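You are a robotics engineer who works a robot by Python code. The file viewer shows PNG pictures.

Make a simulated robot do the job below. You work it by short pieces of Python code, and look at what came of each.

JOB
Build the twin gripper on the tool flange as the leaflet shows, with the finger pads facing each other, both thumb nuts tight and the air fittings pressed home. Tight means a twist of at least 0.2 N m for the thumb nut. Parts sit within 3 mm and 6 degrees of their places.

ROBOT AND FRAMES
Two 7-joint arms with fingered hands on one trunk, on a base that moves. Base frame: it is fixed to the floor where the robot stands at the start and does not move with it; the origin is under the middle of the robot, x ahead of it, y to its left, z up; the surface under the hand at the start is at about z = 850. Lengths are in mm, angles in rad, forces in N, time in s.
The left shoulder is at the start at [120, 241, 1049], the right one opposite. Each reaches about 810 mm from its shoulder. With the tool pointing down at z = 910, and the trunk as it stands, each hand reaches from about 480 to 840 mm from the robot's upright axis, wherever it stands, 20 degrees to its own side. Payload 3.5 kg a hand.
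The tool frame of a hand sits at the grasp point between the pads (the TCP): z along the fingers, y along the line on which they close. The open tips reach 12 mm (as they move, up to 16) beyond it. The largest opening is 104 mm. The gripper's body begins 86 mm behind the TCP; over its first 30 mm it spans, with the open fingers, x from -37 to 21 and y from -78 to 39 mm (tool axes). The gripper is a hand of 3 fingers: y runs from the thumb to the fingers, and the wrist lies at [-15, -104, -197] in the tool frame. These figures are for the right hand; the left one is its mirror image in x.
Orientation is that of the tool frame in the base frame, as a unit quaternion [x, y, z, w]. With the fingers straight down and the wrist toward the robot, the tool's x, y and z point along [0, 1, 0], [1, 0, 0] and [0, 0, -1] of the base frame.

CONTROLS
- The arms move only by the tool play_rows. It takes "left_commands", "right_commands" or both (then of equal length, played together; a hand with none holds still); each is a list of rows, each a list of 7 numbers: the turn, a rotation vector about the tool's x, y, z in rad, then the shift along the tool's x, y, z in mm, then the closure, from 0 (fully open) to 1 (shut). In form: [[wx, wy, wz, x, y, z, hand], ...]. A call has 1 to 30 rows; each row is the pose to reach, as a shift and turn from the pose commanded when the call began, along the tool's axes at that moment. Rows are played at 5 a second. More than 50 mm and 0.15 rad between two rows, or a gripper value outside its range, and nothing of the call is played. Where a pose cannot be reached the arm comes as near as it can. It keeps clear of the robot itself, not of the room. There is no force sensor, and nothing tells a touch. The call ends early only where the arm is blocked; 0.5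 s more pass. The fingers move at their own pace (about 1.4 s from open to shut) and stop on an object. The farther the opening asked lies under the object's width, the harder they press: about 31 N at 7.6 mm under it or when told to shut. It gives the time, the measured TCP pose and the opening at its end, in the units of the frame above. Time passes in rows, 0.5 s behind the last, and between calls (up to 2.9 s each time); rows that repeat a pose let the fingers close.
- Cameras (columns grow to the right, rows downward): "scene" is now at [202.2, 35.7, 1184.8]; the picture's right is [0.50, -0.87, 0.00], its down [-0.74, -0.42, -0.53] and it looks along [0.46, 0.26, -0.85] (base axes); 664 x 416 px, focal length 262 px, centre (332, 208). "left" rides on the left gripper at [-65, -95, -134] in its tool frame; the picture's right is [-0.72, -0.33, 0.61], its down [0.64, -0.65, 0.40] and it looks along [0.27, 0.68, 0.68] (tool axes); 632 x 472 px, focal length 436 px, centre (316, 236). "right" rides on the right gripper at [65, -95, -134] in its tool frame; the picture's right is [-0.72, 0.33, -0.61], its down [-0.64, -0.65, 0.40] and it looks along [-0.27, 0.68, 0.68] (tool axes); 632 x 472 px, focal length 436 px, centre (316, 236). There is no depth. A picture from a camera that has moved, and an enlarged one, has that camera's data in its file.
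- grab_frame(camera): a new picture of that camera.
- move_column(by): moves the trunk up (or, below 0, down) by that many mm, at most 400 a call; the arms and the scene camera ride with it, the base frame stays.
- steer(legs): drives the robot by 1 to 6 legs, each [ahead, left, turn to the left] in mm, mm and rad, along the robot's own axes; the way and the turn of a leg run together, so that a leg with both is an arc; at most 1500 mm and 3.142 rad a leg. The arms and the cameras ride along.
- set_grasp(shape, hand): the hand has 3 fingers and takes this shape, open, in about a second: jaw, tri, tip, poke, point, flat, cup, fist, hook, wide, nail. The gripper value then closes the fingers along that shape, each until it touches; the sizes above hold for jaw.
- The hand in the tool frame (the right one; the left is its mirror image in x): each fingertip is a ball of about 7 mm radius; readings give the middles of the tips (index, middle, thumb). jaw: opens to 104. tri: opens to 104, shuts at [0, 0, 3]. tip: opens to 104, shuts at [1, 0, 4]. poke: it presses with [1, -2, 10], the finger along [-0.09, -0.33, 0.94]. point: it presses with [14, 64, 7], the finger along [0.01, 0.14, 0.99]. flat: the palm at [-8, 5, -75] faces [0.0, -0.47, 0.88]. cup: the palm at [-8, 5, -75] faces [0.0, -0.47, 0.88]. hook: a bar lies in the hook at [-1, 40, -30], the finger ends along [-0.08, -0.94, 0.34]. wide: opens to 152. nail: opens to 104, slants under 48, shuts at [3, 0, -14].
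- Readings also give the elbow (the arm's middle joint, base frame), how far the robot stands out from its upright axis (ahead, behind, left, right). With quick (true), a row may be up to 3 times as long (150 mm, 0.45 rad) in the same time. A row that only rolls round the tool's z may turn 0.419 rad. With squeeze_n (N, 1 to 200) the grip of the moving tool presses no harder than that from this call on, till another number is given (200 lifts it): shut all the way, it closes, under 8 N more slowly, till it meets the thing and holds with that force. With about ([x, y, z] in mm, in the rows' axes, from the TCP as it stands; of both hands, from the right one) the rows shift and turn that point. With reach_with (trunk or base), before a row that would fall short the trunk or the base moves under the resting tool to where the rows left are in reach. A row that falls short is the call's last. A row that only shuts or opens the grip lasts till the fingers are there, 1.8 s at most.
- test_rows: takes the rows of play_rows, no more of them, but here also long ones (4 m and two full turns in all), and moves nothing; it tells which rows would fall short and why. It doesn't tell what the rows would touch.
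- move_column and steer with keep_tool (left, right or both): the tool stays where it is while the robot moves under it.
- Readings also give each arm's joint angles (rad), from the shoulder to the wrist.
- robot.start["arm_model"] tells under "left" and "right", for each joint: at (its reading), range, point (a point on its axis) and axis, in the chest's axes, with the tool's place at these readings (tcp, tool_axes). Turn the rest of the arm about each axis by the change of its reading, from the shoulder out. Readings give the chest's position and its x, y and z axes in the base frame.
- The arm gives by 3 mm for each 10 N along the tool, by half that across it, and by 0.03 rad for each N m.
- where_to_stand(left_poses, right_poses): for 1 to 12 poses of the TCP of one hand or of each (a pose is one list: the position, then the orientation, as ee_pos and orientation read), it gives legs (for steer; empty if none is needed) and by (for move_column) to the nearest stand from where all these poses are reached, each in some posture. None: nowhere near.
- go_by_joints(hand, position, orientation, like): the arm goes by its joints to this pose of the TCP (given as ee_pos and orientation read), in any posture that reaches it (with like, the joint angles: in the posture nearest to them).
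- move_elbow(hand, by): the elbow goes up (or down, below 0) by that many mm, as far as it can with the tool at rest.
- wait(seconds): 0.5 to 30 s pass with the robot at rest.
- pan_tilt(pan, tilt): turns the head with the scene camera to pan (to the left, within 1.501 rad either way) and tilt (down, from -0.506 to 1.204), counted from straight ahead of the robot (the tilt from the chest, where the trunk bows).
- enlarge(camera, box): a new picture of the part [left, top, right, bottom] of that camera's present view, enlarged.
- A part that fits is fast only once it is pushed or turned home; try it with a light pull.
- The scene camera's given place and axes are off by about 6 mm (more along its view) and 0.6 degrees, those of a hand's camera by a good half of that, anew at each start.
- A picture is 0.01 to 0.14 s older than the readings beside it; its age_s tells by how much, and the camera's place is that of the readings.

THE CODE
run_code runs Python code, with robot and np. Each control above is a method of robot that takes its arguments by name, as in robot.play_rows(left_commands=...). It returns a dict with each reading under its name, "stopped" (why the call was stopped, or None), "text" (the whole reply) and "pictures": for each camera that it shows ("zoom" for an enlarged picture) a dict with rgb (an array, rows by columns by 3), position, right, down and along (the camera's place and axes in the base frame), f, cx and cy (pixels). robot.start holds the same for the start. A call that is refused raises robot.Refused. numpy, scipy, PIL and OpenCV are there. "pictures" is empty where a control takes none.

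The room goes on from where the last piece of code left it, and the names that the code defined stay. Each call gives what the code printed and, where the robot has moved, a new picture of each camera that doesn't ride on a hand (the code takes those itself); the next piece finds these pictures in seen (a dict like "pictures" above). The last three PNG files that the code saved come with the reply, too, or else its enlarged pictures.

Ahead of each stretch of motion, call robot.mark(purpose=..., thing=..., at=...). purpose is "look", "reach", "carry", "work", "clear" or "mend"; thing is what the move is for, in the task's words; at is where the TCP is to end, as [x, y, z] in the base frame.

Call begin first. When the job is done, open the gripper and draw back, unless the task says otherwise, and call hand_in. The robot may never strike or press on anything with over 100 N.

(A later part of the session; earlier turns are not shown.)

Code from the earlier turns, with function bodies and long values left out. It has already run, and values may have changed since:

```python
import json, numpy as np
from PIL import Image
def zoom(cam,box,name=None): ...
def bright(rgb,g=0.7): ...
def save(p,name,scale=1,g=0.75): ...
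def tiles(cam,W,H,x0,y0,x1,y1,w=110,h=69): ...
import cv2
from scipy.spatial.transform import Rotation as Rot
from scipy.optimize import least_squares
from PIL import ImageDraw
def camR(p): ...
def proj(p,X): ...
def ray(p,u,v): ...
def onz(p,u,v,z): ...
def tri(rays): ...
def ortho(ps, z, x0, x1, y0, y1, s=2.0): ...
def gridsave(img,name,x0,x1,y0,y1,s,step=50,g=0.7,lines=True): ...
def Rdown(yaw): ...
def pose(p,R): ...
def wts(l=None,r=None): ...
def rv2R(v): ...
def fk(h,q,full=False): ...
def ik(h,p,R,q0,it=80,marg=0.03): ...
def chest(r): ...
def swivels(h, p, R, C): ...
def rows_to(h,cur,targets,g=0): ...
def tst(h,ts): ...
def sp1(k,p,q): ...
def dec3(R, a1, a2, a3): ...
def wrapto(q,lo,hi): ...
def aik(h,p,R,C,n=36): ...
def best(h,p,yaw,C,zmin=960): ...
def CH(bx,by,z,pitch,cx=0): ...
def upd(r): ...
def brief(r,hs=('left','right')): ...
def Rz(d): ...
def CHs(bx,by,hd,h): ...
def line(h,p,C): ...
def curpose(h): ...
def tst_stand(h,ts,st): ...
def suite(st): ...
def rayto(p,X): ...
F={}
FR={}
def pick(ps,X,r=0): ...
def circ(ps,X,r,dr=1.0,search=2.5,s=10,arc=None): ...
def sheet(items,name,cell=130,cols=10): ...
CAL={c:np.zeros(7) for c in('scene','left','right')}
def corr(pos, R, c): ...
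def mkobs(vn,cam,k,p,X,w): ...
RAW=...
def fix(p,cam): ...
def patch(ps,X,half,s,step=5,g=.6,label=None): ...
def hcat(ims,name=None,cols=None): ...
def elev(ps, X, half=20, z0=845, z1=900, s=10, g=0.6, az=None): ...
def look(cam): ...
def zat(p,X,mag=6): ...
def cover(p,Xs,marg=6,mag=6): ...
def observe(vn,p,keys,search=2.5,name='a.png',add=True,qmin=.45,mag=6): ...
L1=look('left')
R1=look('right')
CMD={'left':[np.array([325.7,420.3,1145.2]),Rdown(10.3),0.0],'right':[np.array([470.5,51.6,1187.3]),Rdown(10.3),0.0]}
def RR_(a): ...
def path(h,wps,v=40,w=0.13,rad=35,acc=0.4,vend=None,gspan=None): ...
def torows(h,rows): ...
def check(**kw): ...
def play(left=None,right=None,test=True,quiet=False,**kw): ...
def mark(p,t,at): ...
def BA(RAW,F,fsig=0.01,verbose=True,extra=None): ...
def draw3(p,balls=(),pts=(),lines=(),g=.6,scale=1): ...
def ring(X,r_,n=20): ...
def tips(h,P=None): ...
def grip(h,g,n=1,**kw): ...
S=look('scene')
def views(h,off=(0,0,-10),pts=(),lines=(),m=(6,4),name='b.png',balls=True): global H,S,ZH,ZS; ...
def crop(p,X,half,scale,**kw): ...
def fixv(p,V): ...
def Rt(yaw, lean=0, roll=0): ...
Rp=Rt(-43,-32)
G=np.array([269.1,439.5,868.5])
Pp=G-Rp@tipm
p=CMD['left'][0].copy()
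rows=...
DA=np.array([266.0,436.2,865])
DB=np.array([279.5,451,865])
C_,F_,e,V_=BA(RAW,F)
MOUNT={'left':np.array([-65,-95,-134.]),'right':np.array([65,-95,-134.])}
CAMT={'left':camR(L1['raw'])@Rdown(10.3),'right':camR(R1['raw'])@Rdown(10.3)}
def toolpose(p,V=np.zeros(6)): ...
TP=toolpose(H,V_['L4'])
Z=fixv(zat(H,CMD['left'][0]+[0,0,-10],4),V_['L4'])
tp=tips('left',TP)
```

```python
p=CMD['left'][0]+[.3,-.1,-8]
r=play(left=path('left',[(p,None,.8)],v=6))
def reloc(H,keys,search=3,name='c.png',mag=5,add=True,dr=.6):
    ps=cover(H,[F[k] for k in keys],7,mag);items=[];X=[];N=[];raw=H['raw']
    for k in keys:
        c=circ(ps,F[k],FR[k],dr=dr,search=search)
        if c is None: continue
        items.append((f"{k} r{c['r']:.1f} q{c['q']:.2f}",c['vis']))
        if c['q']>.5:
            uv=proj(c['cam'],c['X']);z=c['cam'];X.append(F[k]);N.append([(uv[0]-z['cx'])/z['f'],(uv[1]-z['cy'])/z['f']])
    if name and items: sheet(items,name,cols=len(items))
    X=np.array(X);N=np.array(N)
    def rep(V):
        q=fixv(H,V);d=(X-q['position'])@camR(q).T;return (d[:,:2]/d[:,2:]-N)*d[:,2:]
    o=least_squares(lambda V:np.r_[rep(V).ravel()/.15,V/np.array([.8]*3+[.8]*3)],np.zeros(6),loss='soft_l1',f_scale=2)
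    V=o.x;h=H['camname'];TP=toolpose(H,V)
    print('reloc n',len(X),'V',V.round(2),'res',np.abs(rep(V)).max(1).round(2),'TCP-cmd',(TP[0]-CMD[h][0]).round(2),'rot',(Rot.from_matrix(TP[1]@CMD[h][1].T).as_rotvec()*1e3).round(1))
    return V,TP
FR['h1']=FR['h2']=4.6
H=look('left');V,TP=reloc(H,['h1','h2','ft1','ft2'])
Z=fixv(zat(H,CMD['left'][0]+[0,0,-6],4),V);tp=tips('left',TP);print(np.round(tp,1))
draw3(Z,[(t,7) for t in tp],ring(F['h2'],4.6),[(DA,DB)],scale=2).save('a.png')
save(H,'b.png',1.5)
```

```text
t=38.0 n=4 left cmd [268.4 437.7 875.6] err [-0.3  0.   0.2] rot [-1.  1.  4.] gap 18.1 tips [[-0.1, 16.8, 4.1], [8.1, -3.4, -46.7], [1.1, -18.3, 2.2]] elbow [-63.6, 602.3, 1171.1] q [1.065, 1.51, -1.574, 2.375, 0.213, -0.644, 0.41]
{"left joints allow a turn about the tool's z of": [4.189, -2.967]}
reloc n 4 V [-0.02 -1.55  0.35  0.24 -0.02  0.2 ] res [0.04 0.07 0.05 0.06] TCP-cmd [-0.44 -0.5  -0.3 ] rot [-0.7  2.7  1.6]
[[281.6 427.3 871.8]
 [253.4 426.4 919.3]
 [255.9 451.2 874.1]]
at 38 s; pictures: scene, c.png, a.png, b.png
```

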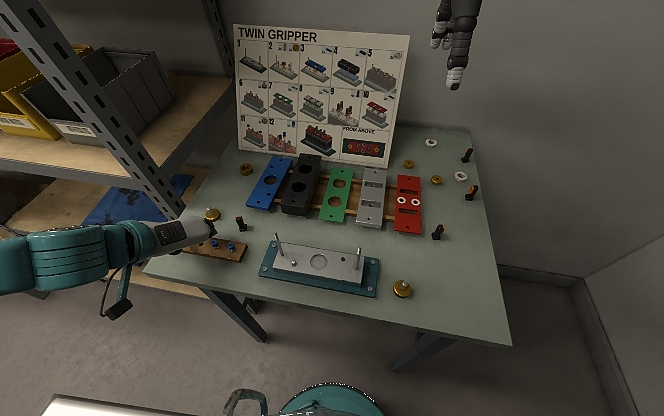

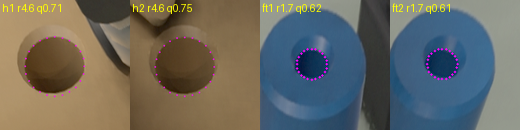

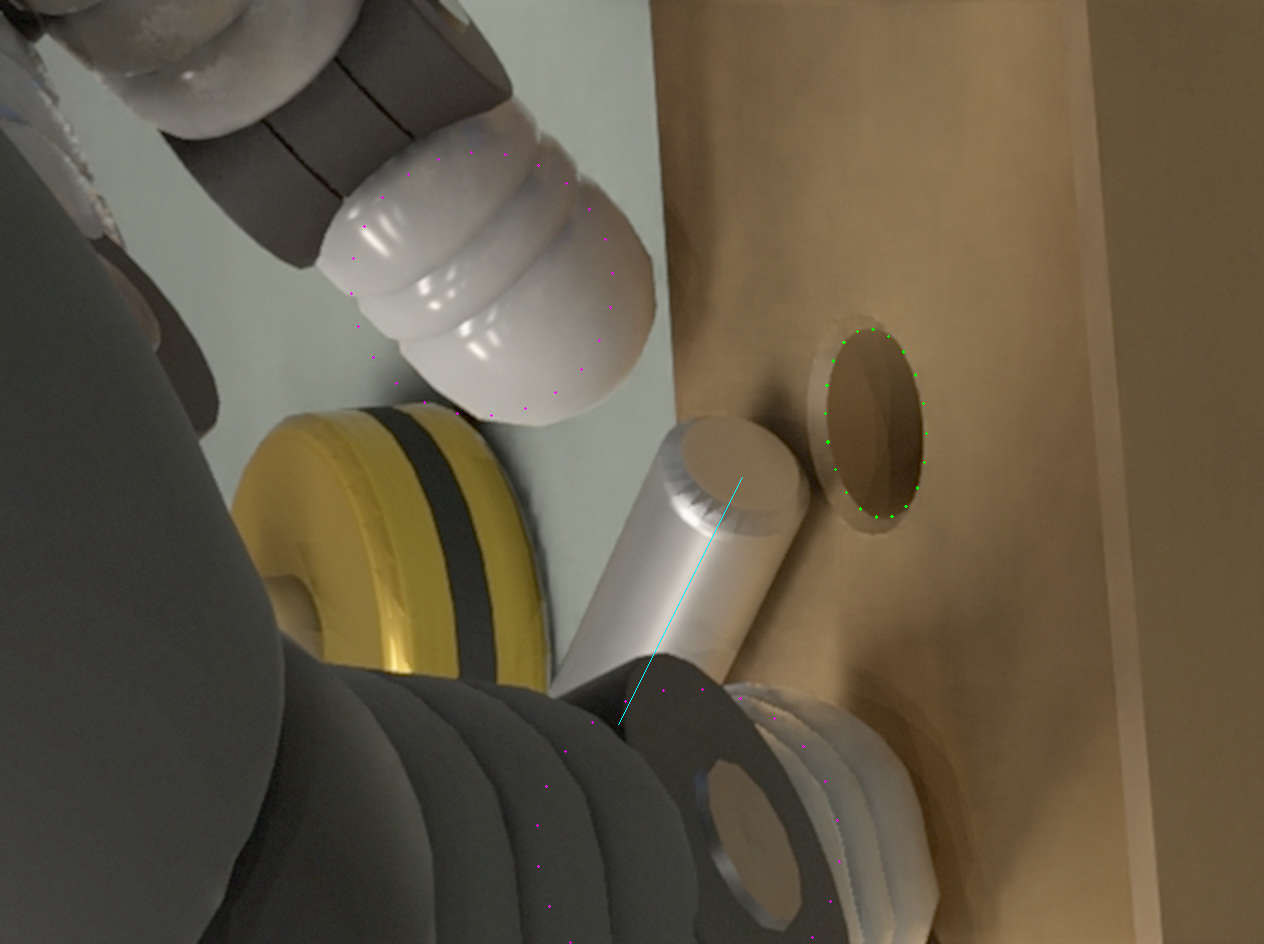

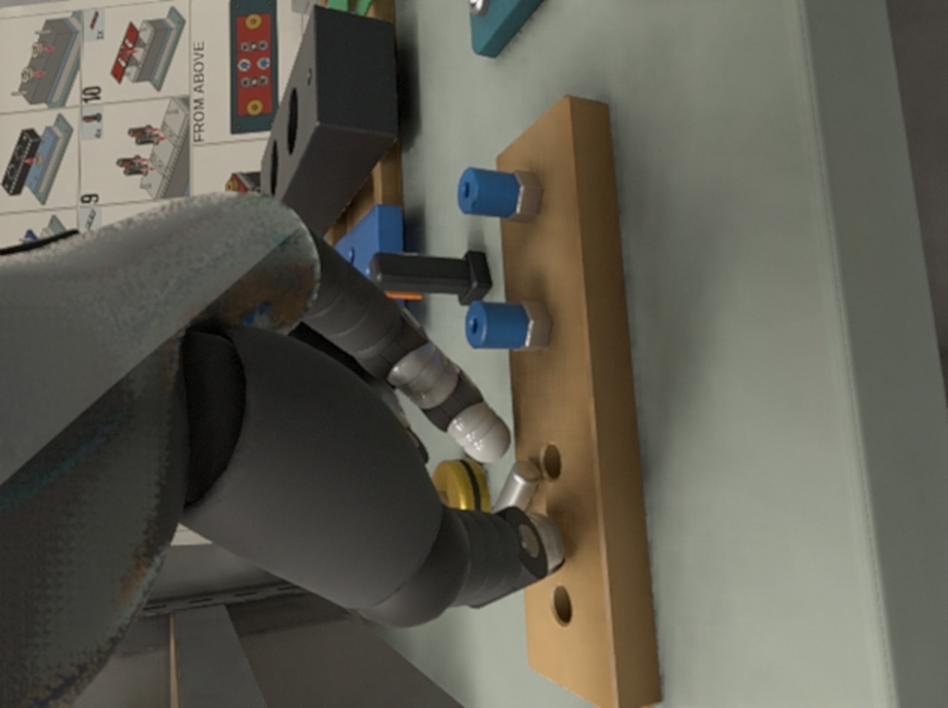

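```python
r=grip('left',.945,n=3,squeeze_n=6)
H=look('left');V,TP=reloc(H,['h1','h2','ft1','ft2'],name=None)
Z=fixv(zat(H,CMD['left'][0]+[0,0,-6],4),V);tp=tips('left',TP);print(np.round(tp,1))
draw3(Z,[(t,7) for t in tp],ring(F['h2'],4.6),[(DA,DB)],scale=2).save('a.png')
```

```text
t=39.4 n=3 left cmd [268.4 437.7 875.6] err [-0.3  0.1  0.6] rot [-1.  1.  4.] gap 5.2 tips [[-0.8, 10.4, 4.1], [8.1, -3.4, -46.7], [0.4, -10.6, 2.4]] elbow [-62.3, 604.9, 1171.9] q [1.065, 1.51, -1.574, 2.375, 0.213, -0.644, 0.41]
{"left joints allow a turn about the tool's z of": [4.189, -2.967]}
reloc n 4 V [ 0.04 -1.54  0.39  0.26 -0.02  0.26] res [0.11 0.08 0.34 0.06] TCP-cmd [-0.5  -0.38  0.  ] rot [-0.5  2.2  1.6]
[[276.5 431.3 871.7]
 [253.3 426.6 919.6]
 [261.2 445.7 873.8]]
at 39 s; pictures: scene, a.png
```

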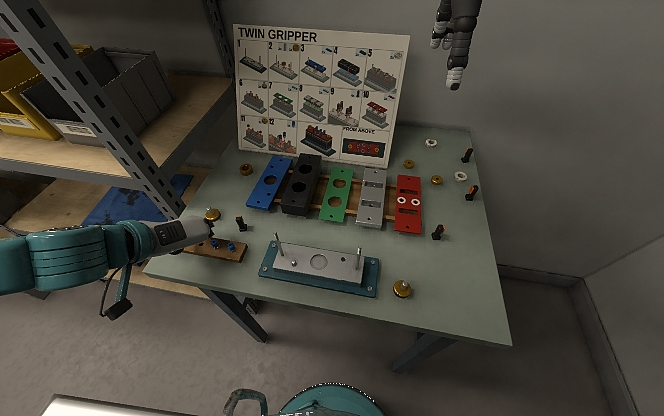

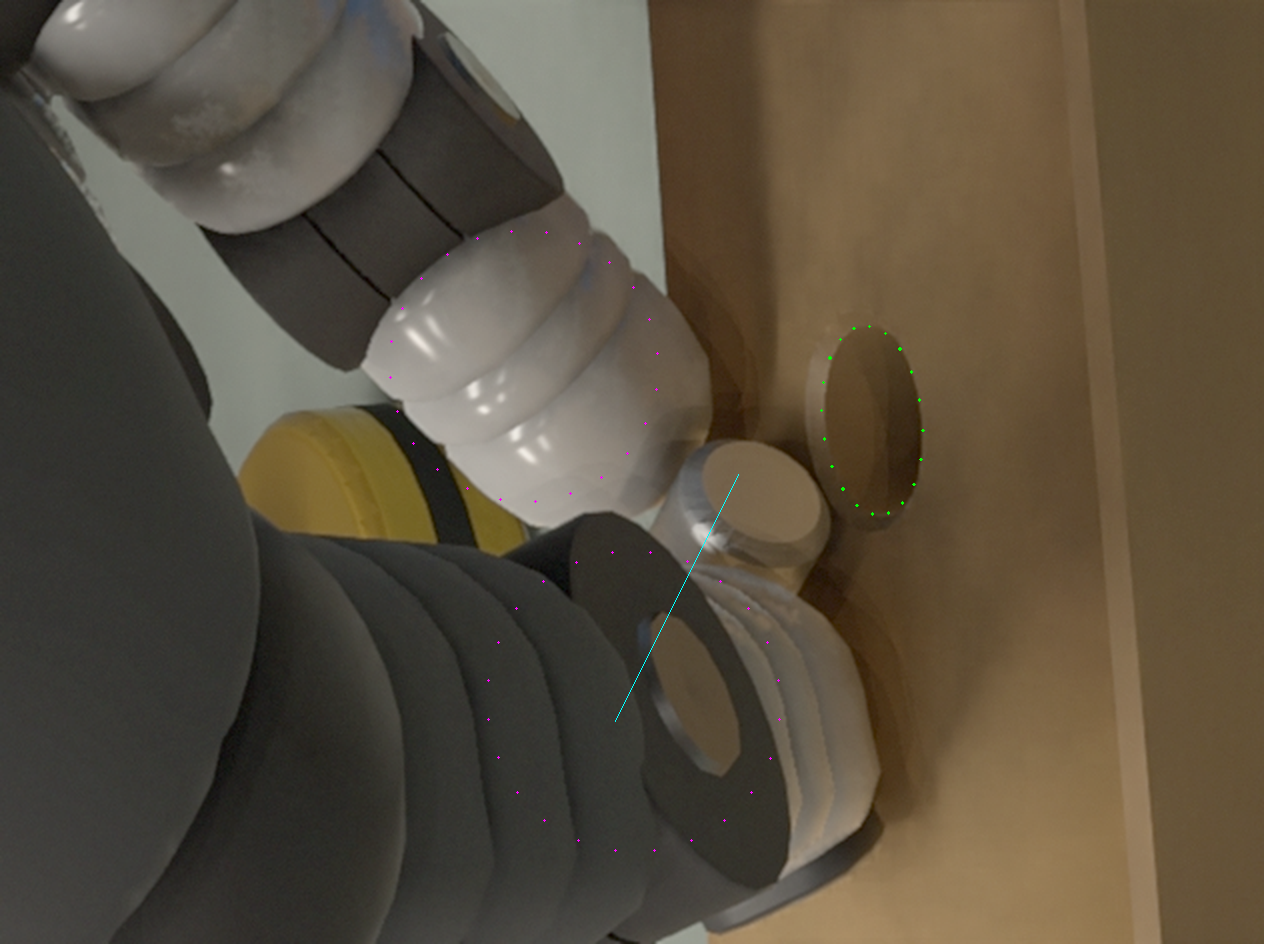

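```python
mark('mend','second dowel pin',CMD['left'][0]+[0,0,5])
r=play(left=path('left',[(CMD['left'][0]+[0,0,5],None)],v=4))
H=look('left');V,TP=reloc(H,['h1','h2','ft1','ft2'],name=None)
Z=fixv(zat(H,CMD['left'][0]+[0,0,-6],4),V);tp=tips('left',TP);print(np.round(tp,1))
draw3(Z,[(t,7) for t in tp],ring(F['h2'],4.6),[(DA,DB)],scale=2).save('a.png')
```

```text
t=40.4 n=3 left cmd [268.4 437.7 880.6] err [-0.9  0.4 -0.3] rot [-1.  1.  4.] gap 4.1 tips [[-0.8, 10.4, 4.1], [8.1, -3.4, -46.7], [0.4, -10.6, 2.4]] elbow [-67.7, 603.9, 1175.3] q [1.072, 1.518, -1.567, 2.388, 0.237, -0.649, 0.394]
{"left joints allow a turn about the tool's z of": [4.189, -2.967]}
reloc n 4 V [ 0.69  0.06  0.73  0.02  0.09 -0.01] res [0.03 0.03 0.06 0.01] TCP-cmd [-0.83 -0.74 -0.44] rot [0.1 2.4 1.6]
[[276.1 431.  876.3]
 [253.  426.2 924.1]
 [260.9 445.4 878.4]]
at 40 s; pictures: scene, a.png
```

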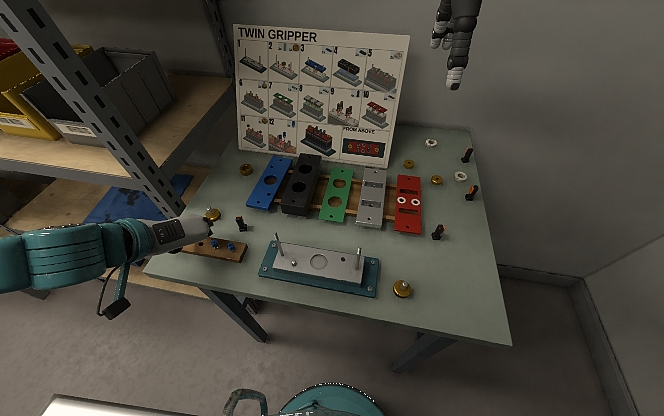

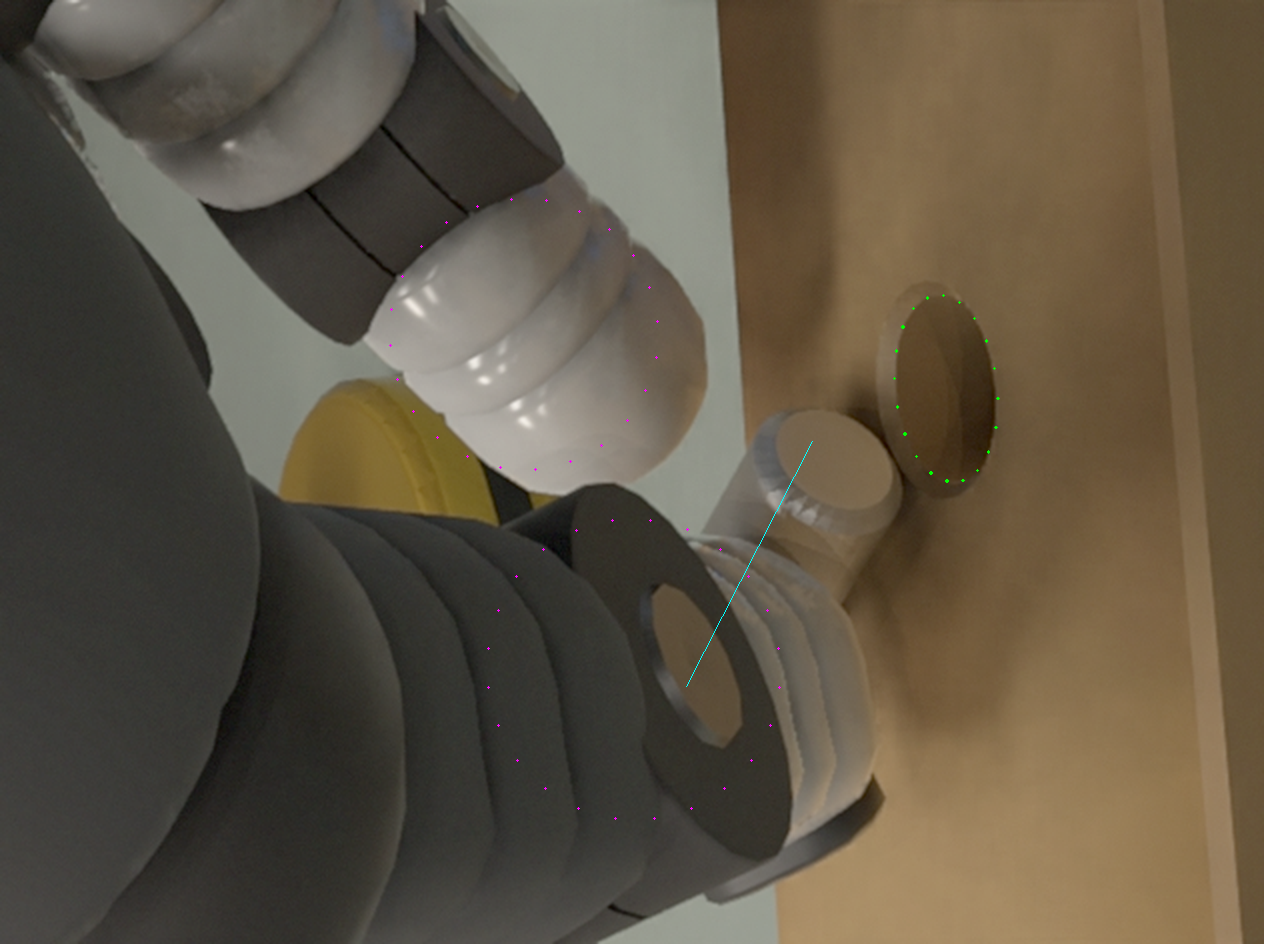

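```python
mark('mend','second dowel pin',CMD['left'][0])
r=upd(robot.set_grasp(shape='nail',hand='left'));print(r['left_fingertips'],r['left_finger_gap']);CMD['left'][2]=0
r=grip('left',.8,squeeze_n=5)
H=look('left');V,TP=reloc(H,['h1','h2','ft1','ft2'],name=None)
Z=fixv(zat(H,CMD['left'][0]+[0,0,0],2.5),V);tp=tips('left',TP);print(np.round(tp,1))
draw3(Z,[(t,7) for t in tp],ring(F['h2'],4.6),[(DA,DB)],scale=2).save('a.png')
S=look('scene');draw3(zat(S,G),scale=2).save('b.png')
```

```text
[[-0.1, 56.1, 2.9], [8.1, -3.4, -46.7], [0.2, -55.5, 3.1]] 96.9
t=43.6 n=1 left cmd [268.4 437.7 880.6] err [-0.9  0.4 -0.3] rot [-1.  1.  4.] gap 22.0 tips [[-2.9, 17.3, -14.1], [9.0, -4.1, -47.7], [-2.1, -19.2, -15.9]] elbow [-67.7, 603.9, 1175.3] q [1.072, 1.518, -1.567, 2.388, 0.236, -0.649, 0.394]
{"left joints allow a turn about the tool's z of": [4.189, -2.967]}
reloc n 4 V [ 0.68 -0.02  0.67  0.03  0.09 -0.02] res [0.04 0.03 0.05 0.01] TCP-cmd [-0.86 -0.71 -0.36] rot [0.3 2.2 1.4]
[[273.4 417.9 890.7]
 [252.6 426.8 925.5]
 [246.5 442.6 892.7]]
at 44 s; pictures: scene, a.png, b.png
```

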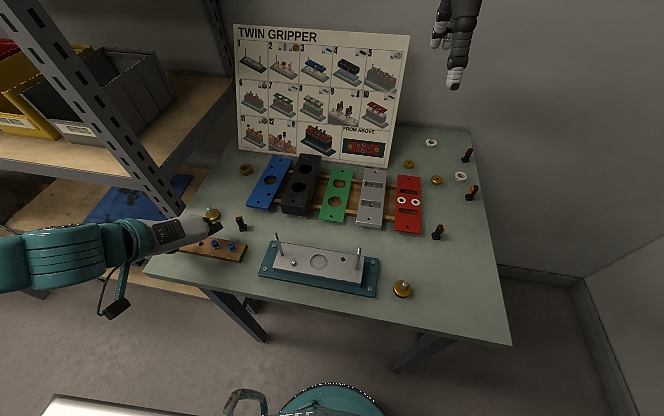

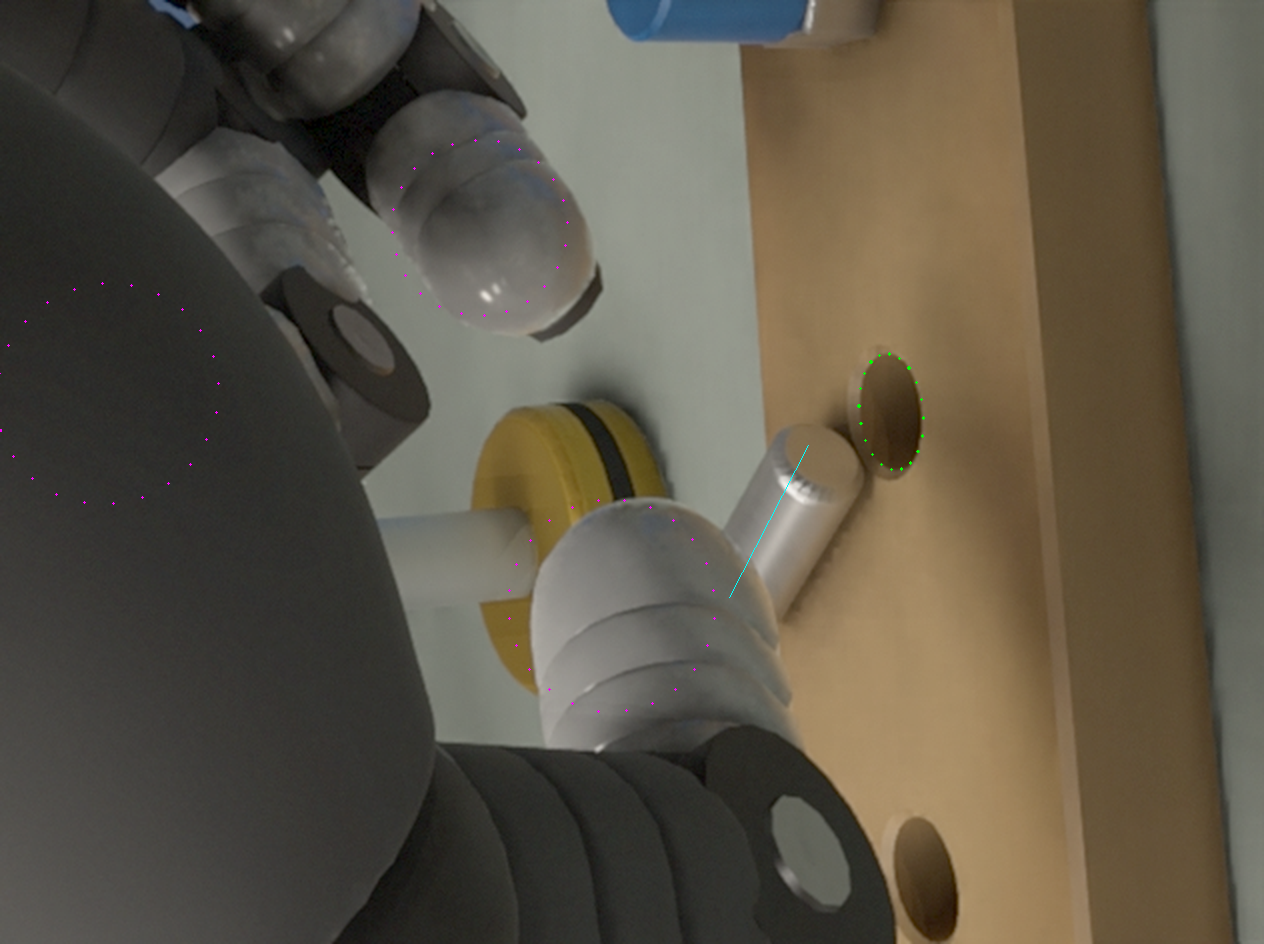

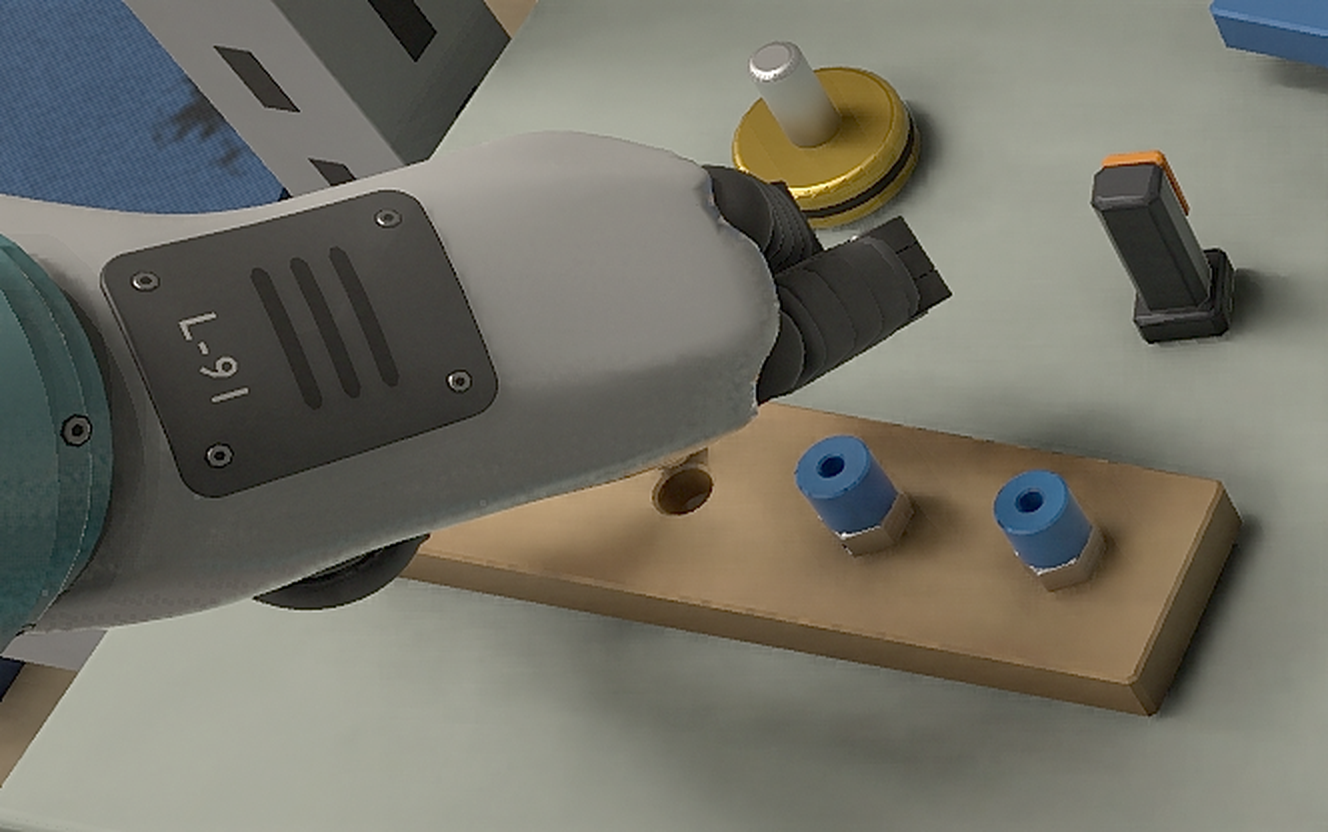

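```python
def intool(p,u,v,TP,ax,val):
    o,d=ray(p,u,v);o=TP[1].T@(o-TP[0]);d=TP[1].T@d;return o+d*(val-o[ax])/d[ax]
for n,uv,x in(('nail mid',(577,315),-2.9),('nail c1',(603,285),-6.4),('nail c2',(545,342),0.6),('ball ctr',(510,255),-2.9),('idx DIP disc',(475,55),-12),('thumb ball',(638,600),-2.1),('thumb disc',(810,855),-12)):
    print(n,intool(Z,uv[0]/2,uv[1]/2,TP,0,x).round(1))
# side view of the tool y-z plane
def toolplane(p,TP,x,y0,y1,z0,z1,s=12):
    H_=int((z1-z0)*s);W=int((y1-y0)*s);cc,rr=np.meshgrid(np.arange(W),np.arange(H_))
    P=np.stack([np.full(cc.shape,float(x)),y0+(cc+.5)/s,z0+(rr+.5)/s],-1)@TP[1].T+TP[0];uv=proj(p,P)
    im=Image.fromarray(bright(cv2.remap(p['rgb'],(uv[...,0]-.5).astype(np.float32),(uv[...,1]-.5).astype(np.float32),cv2.INTER_LINEAR),.6));d=ImageDraw.Draw(im,'RGBA')
    for z in range(z0,z1,5): d.line([(0,(z-z0)*s),(W,(z-z0)*s)],fill=(255,255,0,50));d.text((1,(z-z0)*s),str(z),fill=(255,255,0,255))
    for y in range(y0,y1,5): d.line([((y-y0)*s,0),((y-y0)*s,H_)],fill=(255,255,0,50));d.text(((y-y0)*s,1),str(y),fill=(255,255,0,255))
    return im
Z6=fixv(zat(H,tp[0],6),V);draw3(Z6,scale=2).save('a.png')
hcat([patch(Z,(272,443,865),20,16)],'b.png')
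```

```text
nail mid [-2.9 12.2 -4.2]
nail c1 [-6.4 12.3 -4.8]
nail c2 [ 0.6 11.9 -4.5]
ball ctr [ -2.9  15.7 -11.1]
idx DIP disc [-12.   25.2 -21.1]
thumb ball [ -2.1 -17.7 -12.1]
thumb disc [-12.  -45.4 -23.9]
at 44 s; pictures: a.png, b.png
```

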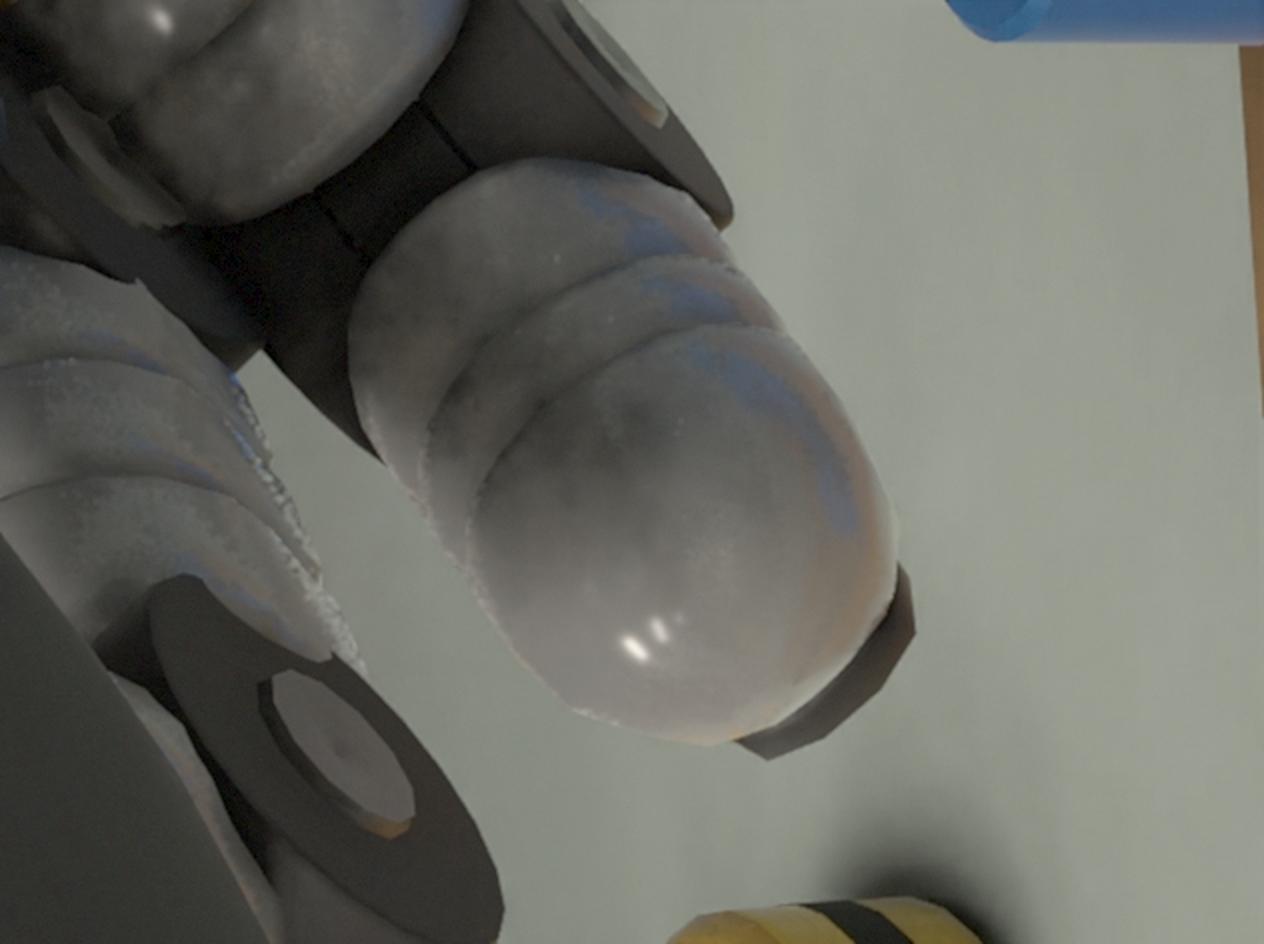

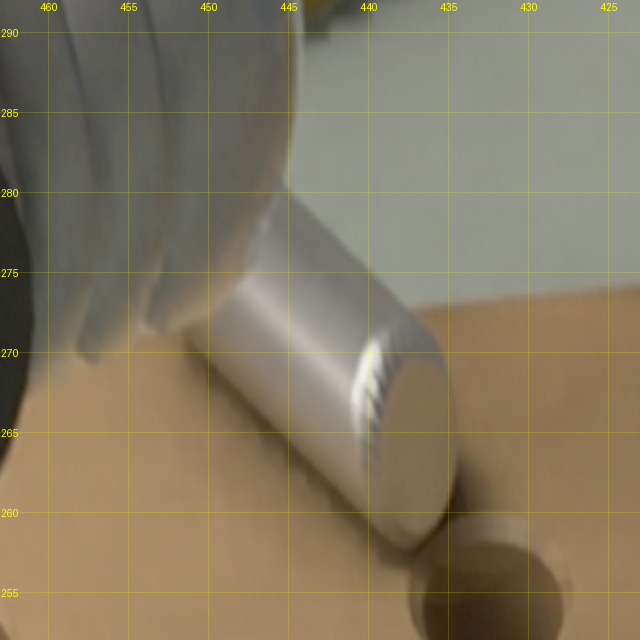

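```python
Rp=Rt(-44.5,-32);G=np.array([267.2,441.0,868.6]);mid=np.array([-2.6,-1.0,-11.6])
Pp=G-Rp@mid+[.8,.7,.4];print(Pp)
mark('mend','second dowel pin',Pp)
r=play(left=path('left',[(Pp+[0,0,9],Rp,.8),(Pp,Rp,.8)],v=7,rad=5,vend=1.5))
DA=np.array([263.7,437.4,865.1]);DB=np.array([278.4,452.4,865.1])
H=look('left');V,TP=reloc(H,['h1','h2','ft1','ft2'],name=None)
Z=fixv(zat(H,G,3),V);tp=tips('left',TP);print(np.round(tp,1))
draw3(Z,[(t,7) for t in tp],ring(F['h2'],4.6),[(DA,DB)],scale=2).save('a.png');save(H,'b.png',1.5)
```

```text
[274.56723657 446.9561503  860.54043217]
t=45.3 n=7 left cmd [274.6 447.  860.5] err [-0.4  0.7  1.7] rot [ 2. -2.  6.] gap 21.8 tips [[-1.8, 18.0, -14.2], [9.0, -4.1, -47.7], [-2.0, -19.3, -14.5]] elbow [-59.5, 602.3, 1171.5] q [1.042, 1.492, -1.578, 2.302, 0.194, -0.569, 0.394]
{"left joints allow a turn about the tool's z of": [0.0, -3.142]}
reloc n 3 V [-0.02 -0.74 -0.89  0.16 -0.01  0.22] res [0.11 0.04 0.13] TCP-cmd [-0.55 -0.62  0.16] rot [1.1 0.2 3.6]
[[280.6 427.3 871.8]
 [258.8 436.5 905.9]
 [253.7 453.1 872. ]]
at 45 s; pictures: scene, a.png, b.png
```

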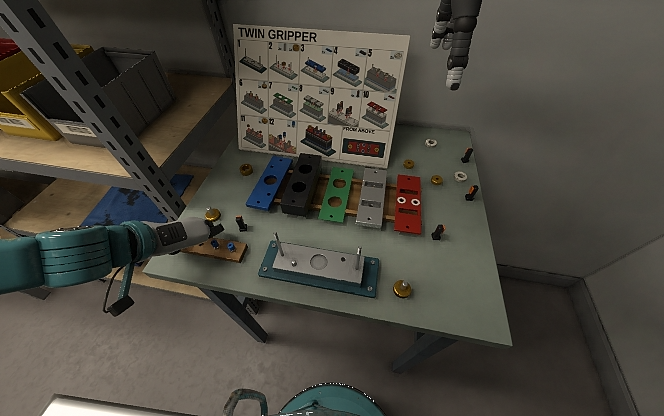

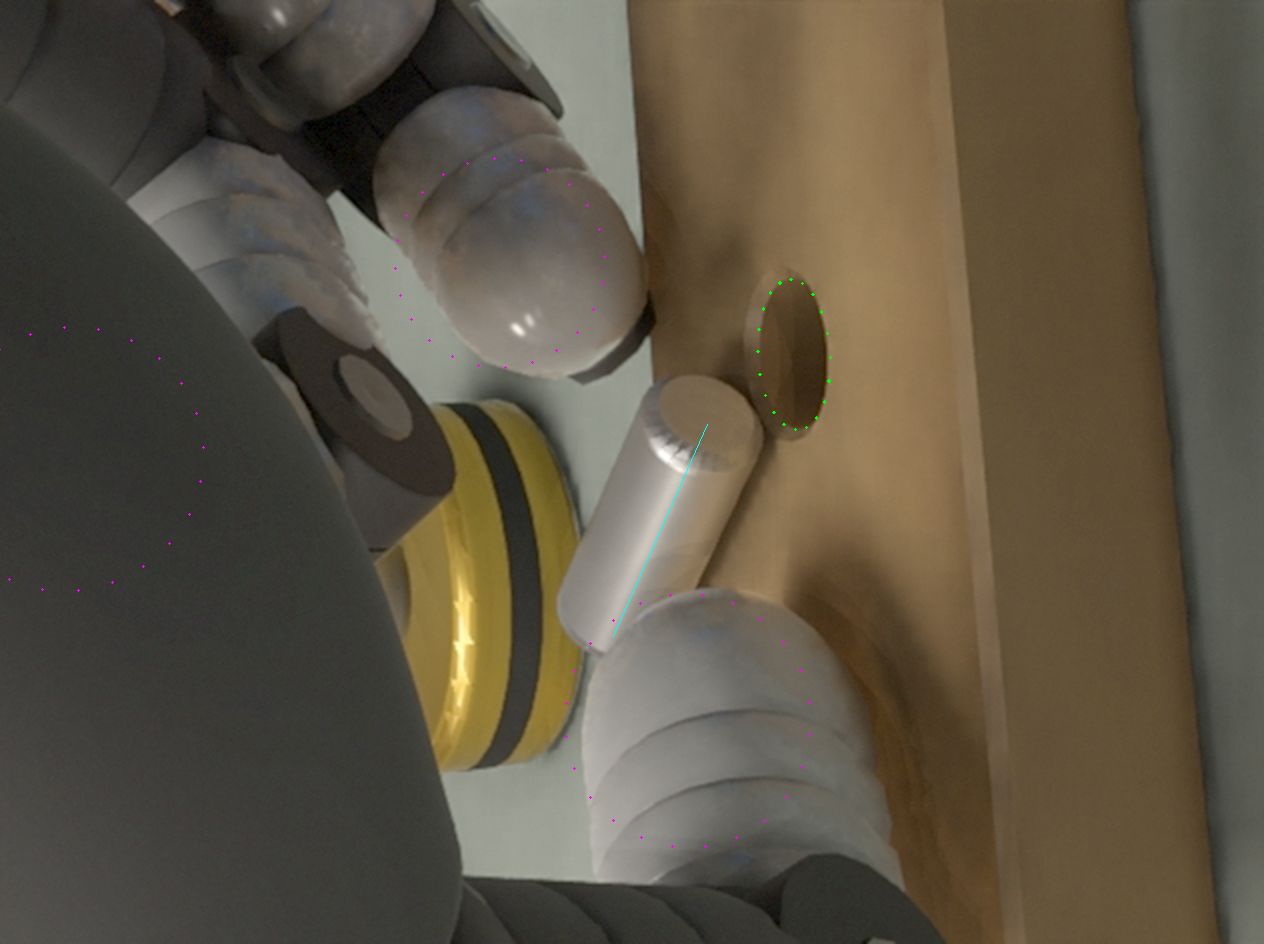

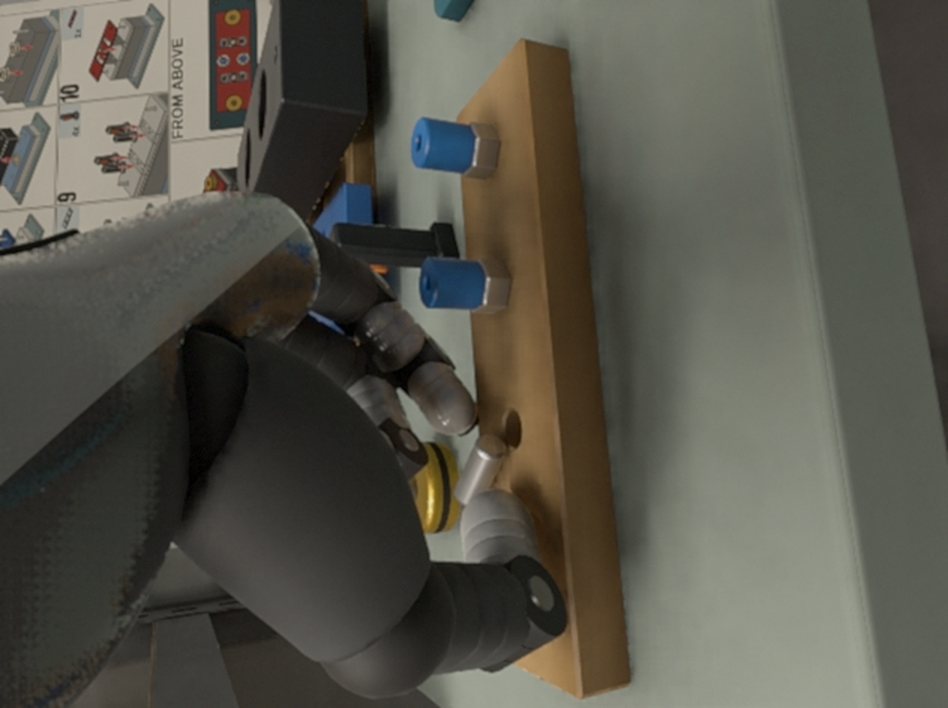

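```python
r=grip('left',1.0,n=1,squeeze_n=5)
H=look('left');V,TP=reloc(H,['h2','ft1','ft2'],name=None)
Z=fixv(zat(H,G,4),V);tp=tips('left',TP);print(np.round(tp,1))
draw3(Z,[(t,7) for t in tp],ring(F['h2'],4.6),[(DA,DB)],scale=2).save('a.png')
```

```text
t=46.0 n=1 left cmd [274.6 447.  860.5] err [-0.4  0.   1.8] rot [-2. -1.  2.] gap 11.1 tips [[-2.7, 10.7, -12.5], [9.0, -4.1, -47.7], [-3.4, -13.8, -15.2]] elbow [-59.5, 602.3, 1171.5] q [1.044, 1.492, -1.578, 2.302, 0.195, -0.567, 0.394]
{"left joints allow a turn about the tool's z of": [0.0, -3.142]}
reloc n 3 V [-0.73 -0.96 -0.8   0.18 -0.12  0.16] res [0.1  0.04 0.1 ] TCP-cmd [-0.16 -1.42  0.8 ] rot [-0.5  1.7  2.7]
[[275.8 431.7 870.5]
 [259.2 435.8 906.6]
 [256.9 447.4 872.5]]
at 46 s; pictures: scene, a.png
```

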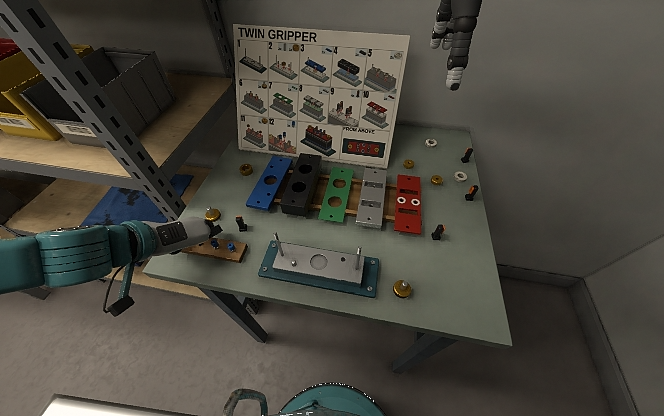

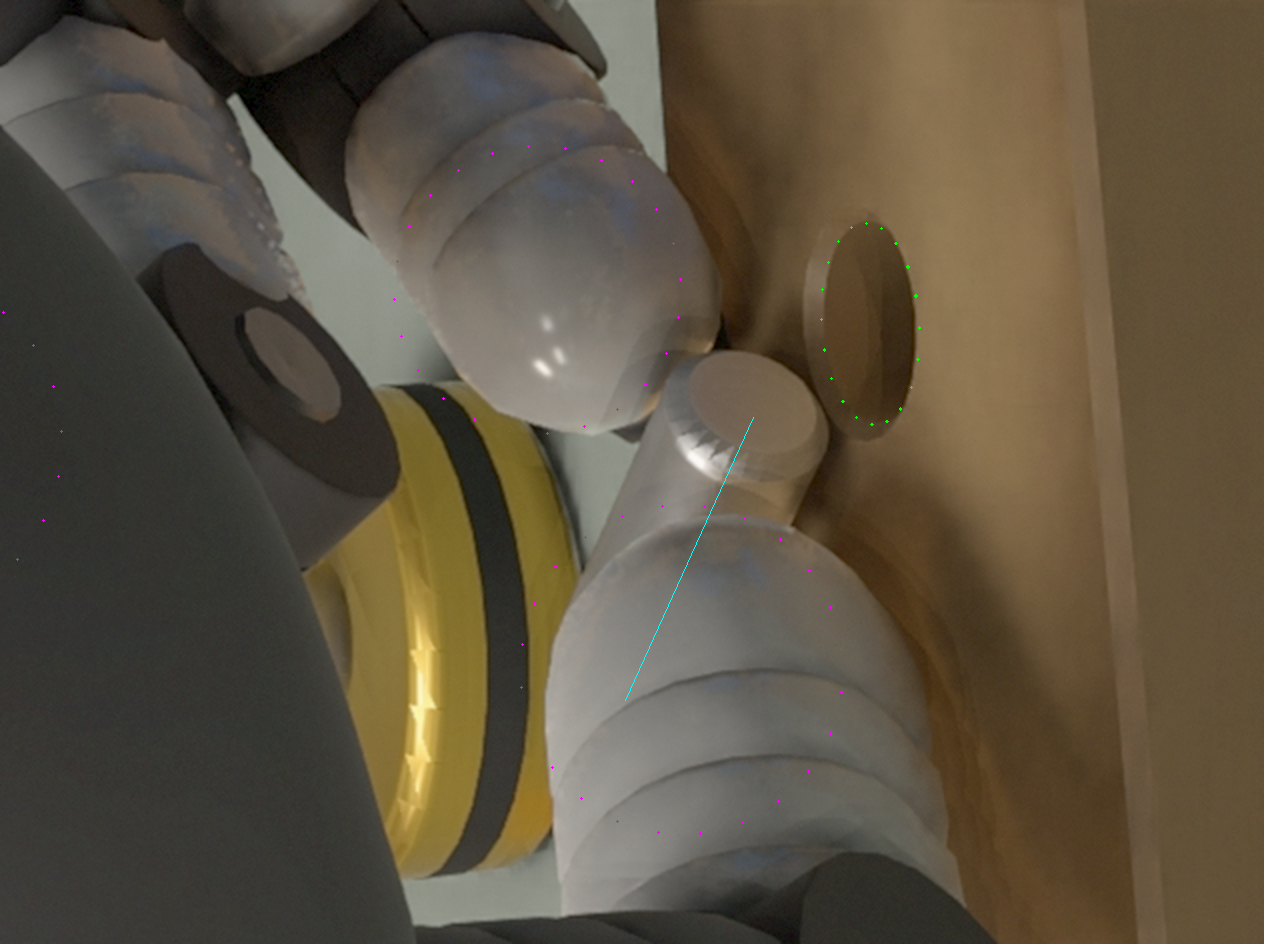

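```python
H=look('left');V,TP=reloc(H,['h2','ft1','ft2'],name=None)
Z=fixv(zat(H,G,4),V)
draw3(Z,[],ring(F['h2'],4.6),[(DA,DB)],scale=2).save('a.png')
```

```text
reloc n 3 V [-0.73 -0.96 -0.79  0.18 -0.12  0.15] res [0.09 0.04 0.1 ] TCP-cmd [-0.16 -1.42  0.79] rot [-0.6  1.7  2.7]
at 46 s; pictures: a.png
```

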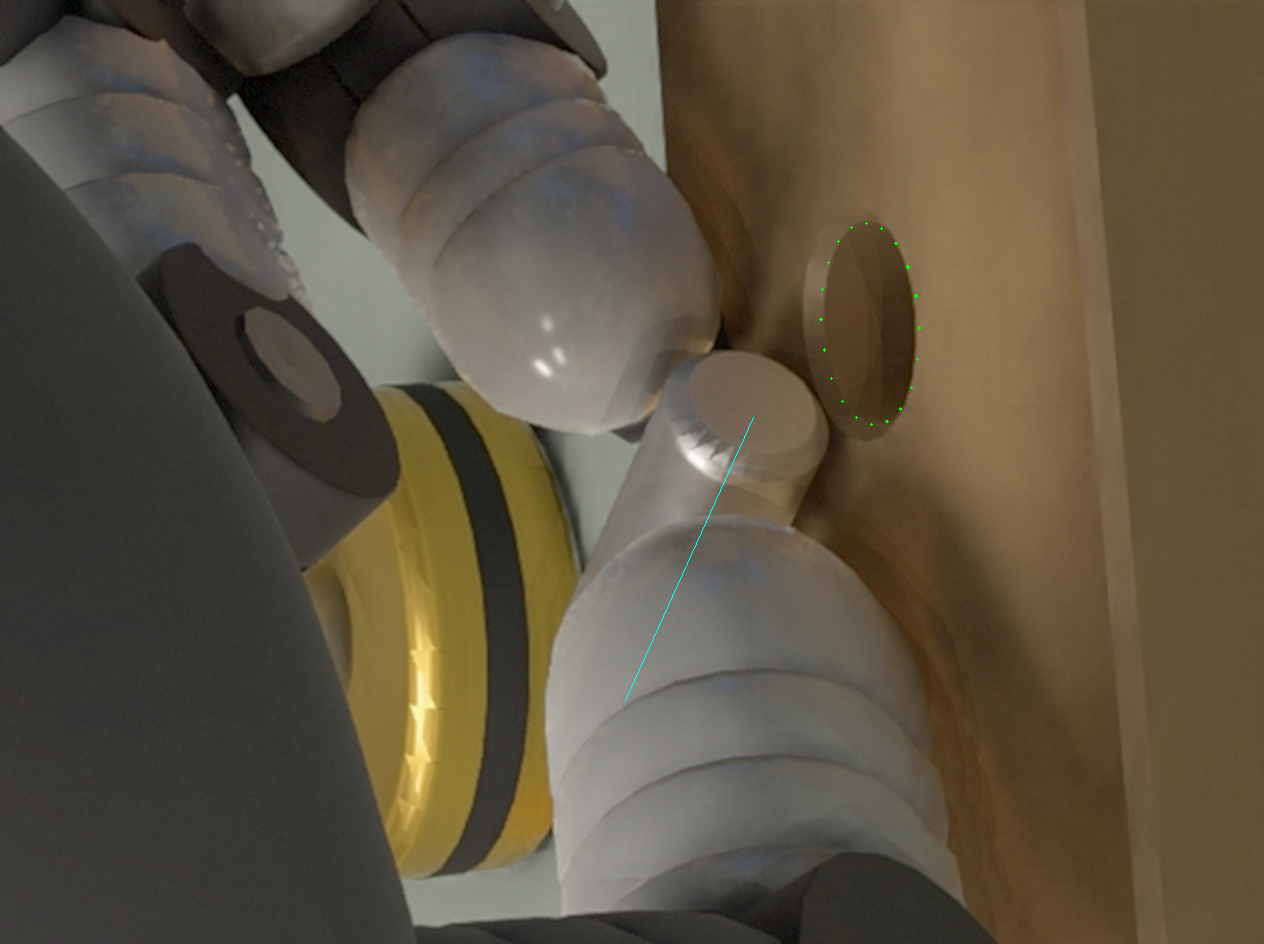

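```python
p=CMD['left'][0].copy();R=CMD['left'][1]
r=play(left=[(p+[0,0,.7],R,1),(p+[0,0,1.3],R,1),(p+[0,0,1.3],R,1)],test=False)
H=look('left');V,TP=reloc(H,['h2','ft1','ft2'],name=None)
Z=fixv(zat(H,G,4),V)
draw3(Z,[],ring(F['h2'],4.6),[(DA,DB)],scale=2).save('a.png')
```

```text
t=47.1 n=3 left cmd [274.6 447.  861.8] err [-1.2 -0.8  2. ] rot [-1.  2.  5.] gap 2.1 tips [[-4.0, 6.0, -13.6], [9.1, -5.0, -53.3], [-2.0, -12.0, -15.3]] elbow [-62.1, 601.8, 1168.1] q [1.045, 1.496, -1.576, 2.306, 0.202, -0.571, 0.389]
{"left joints allow a turn about the tool's z of": [0.0, -3.142]}
reloc n 3 V [ 0.38 -1.01  0.16  0.12  0.06  0.16] res [0.08 0.06 0.06] TCP-cmd [-0.74 -1.02  0.36] rot [-0.7  1.1  2.7]
at 47 s; pictures: scene, a.png
```

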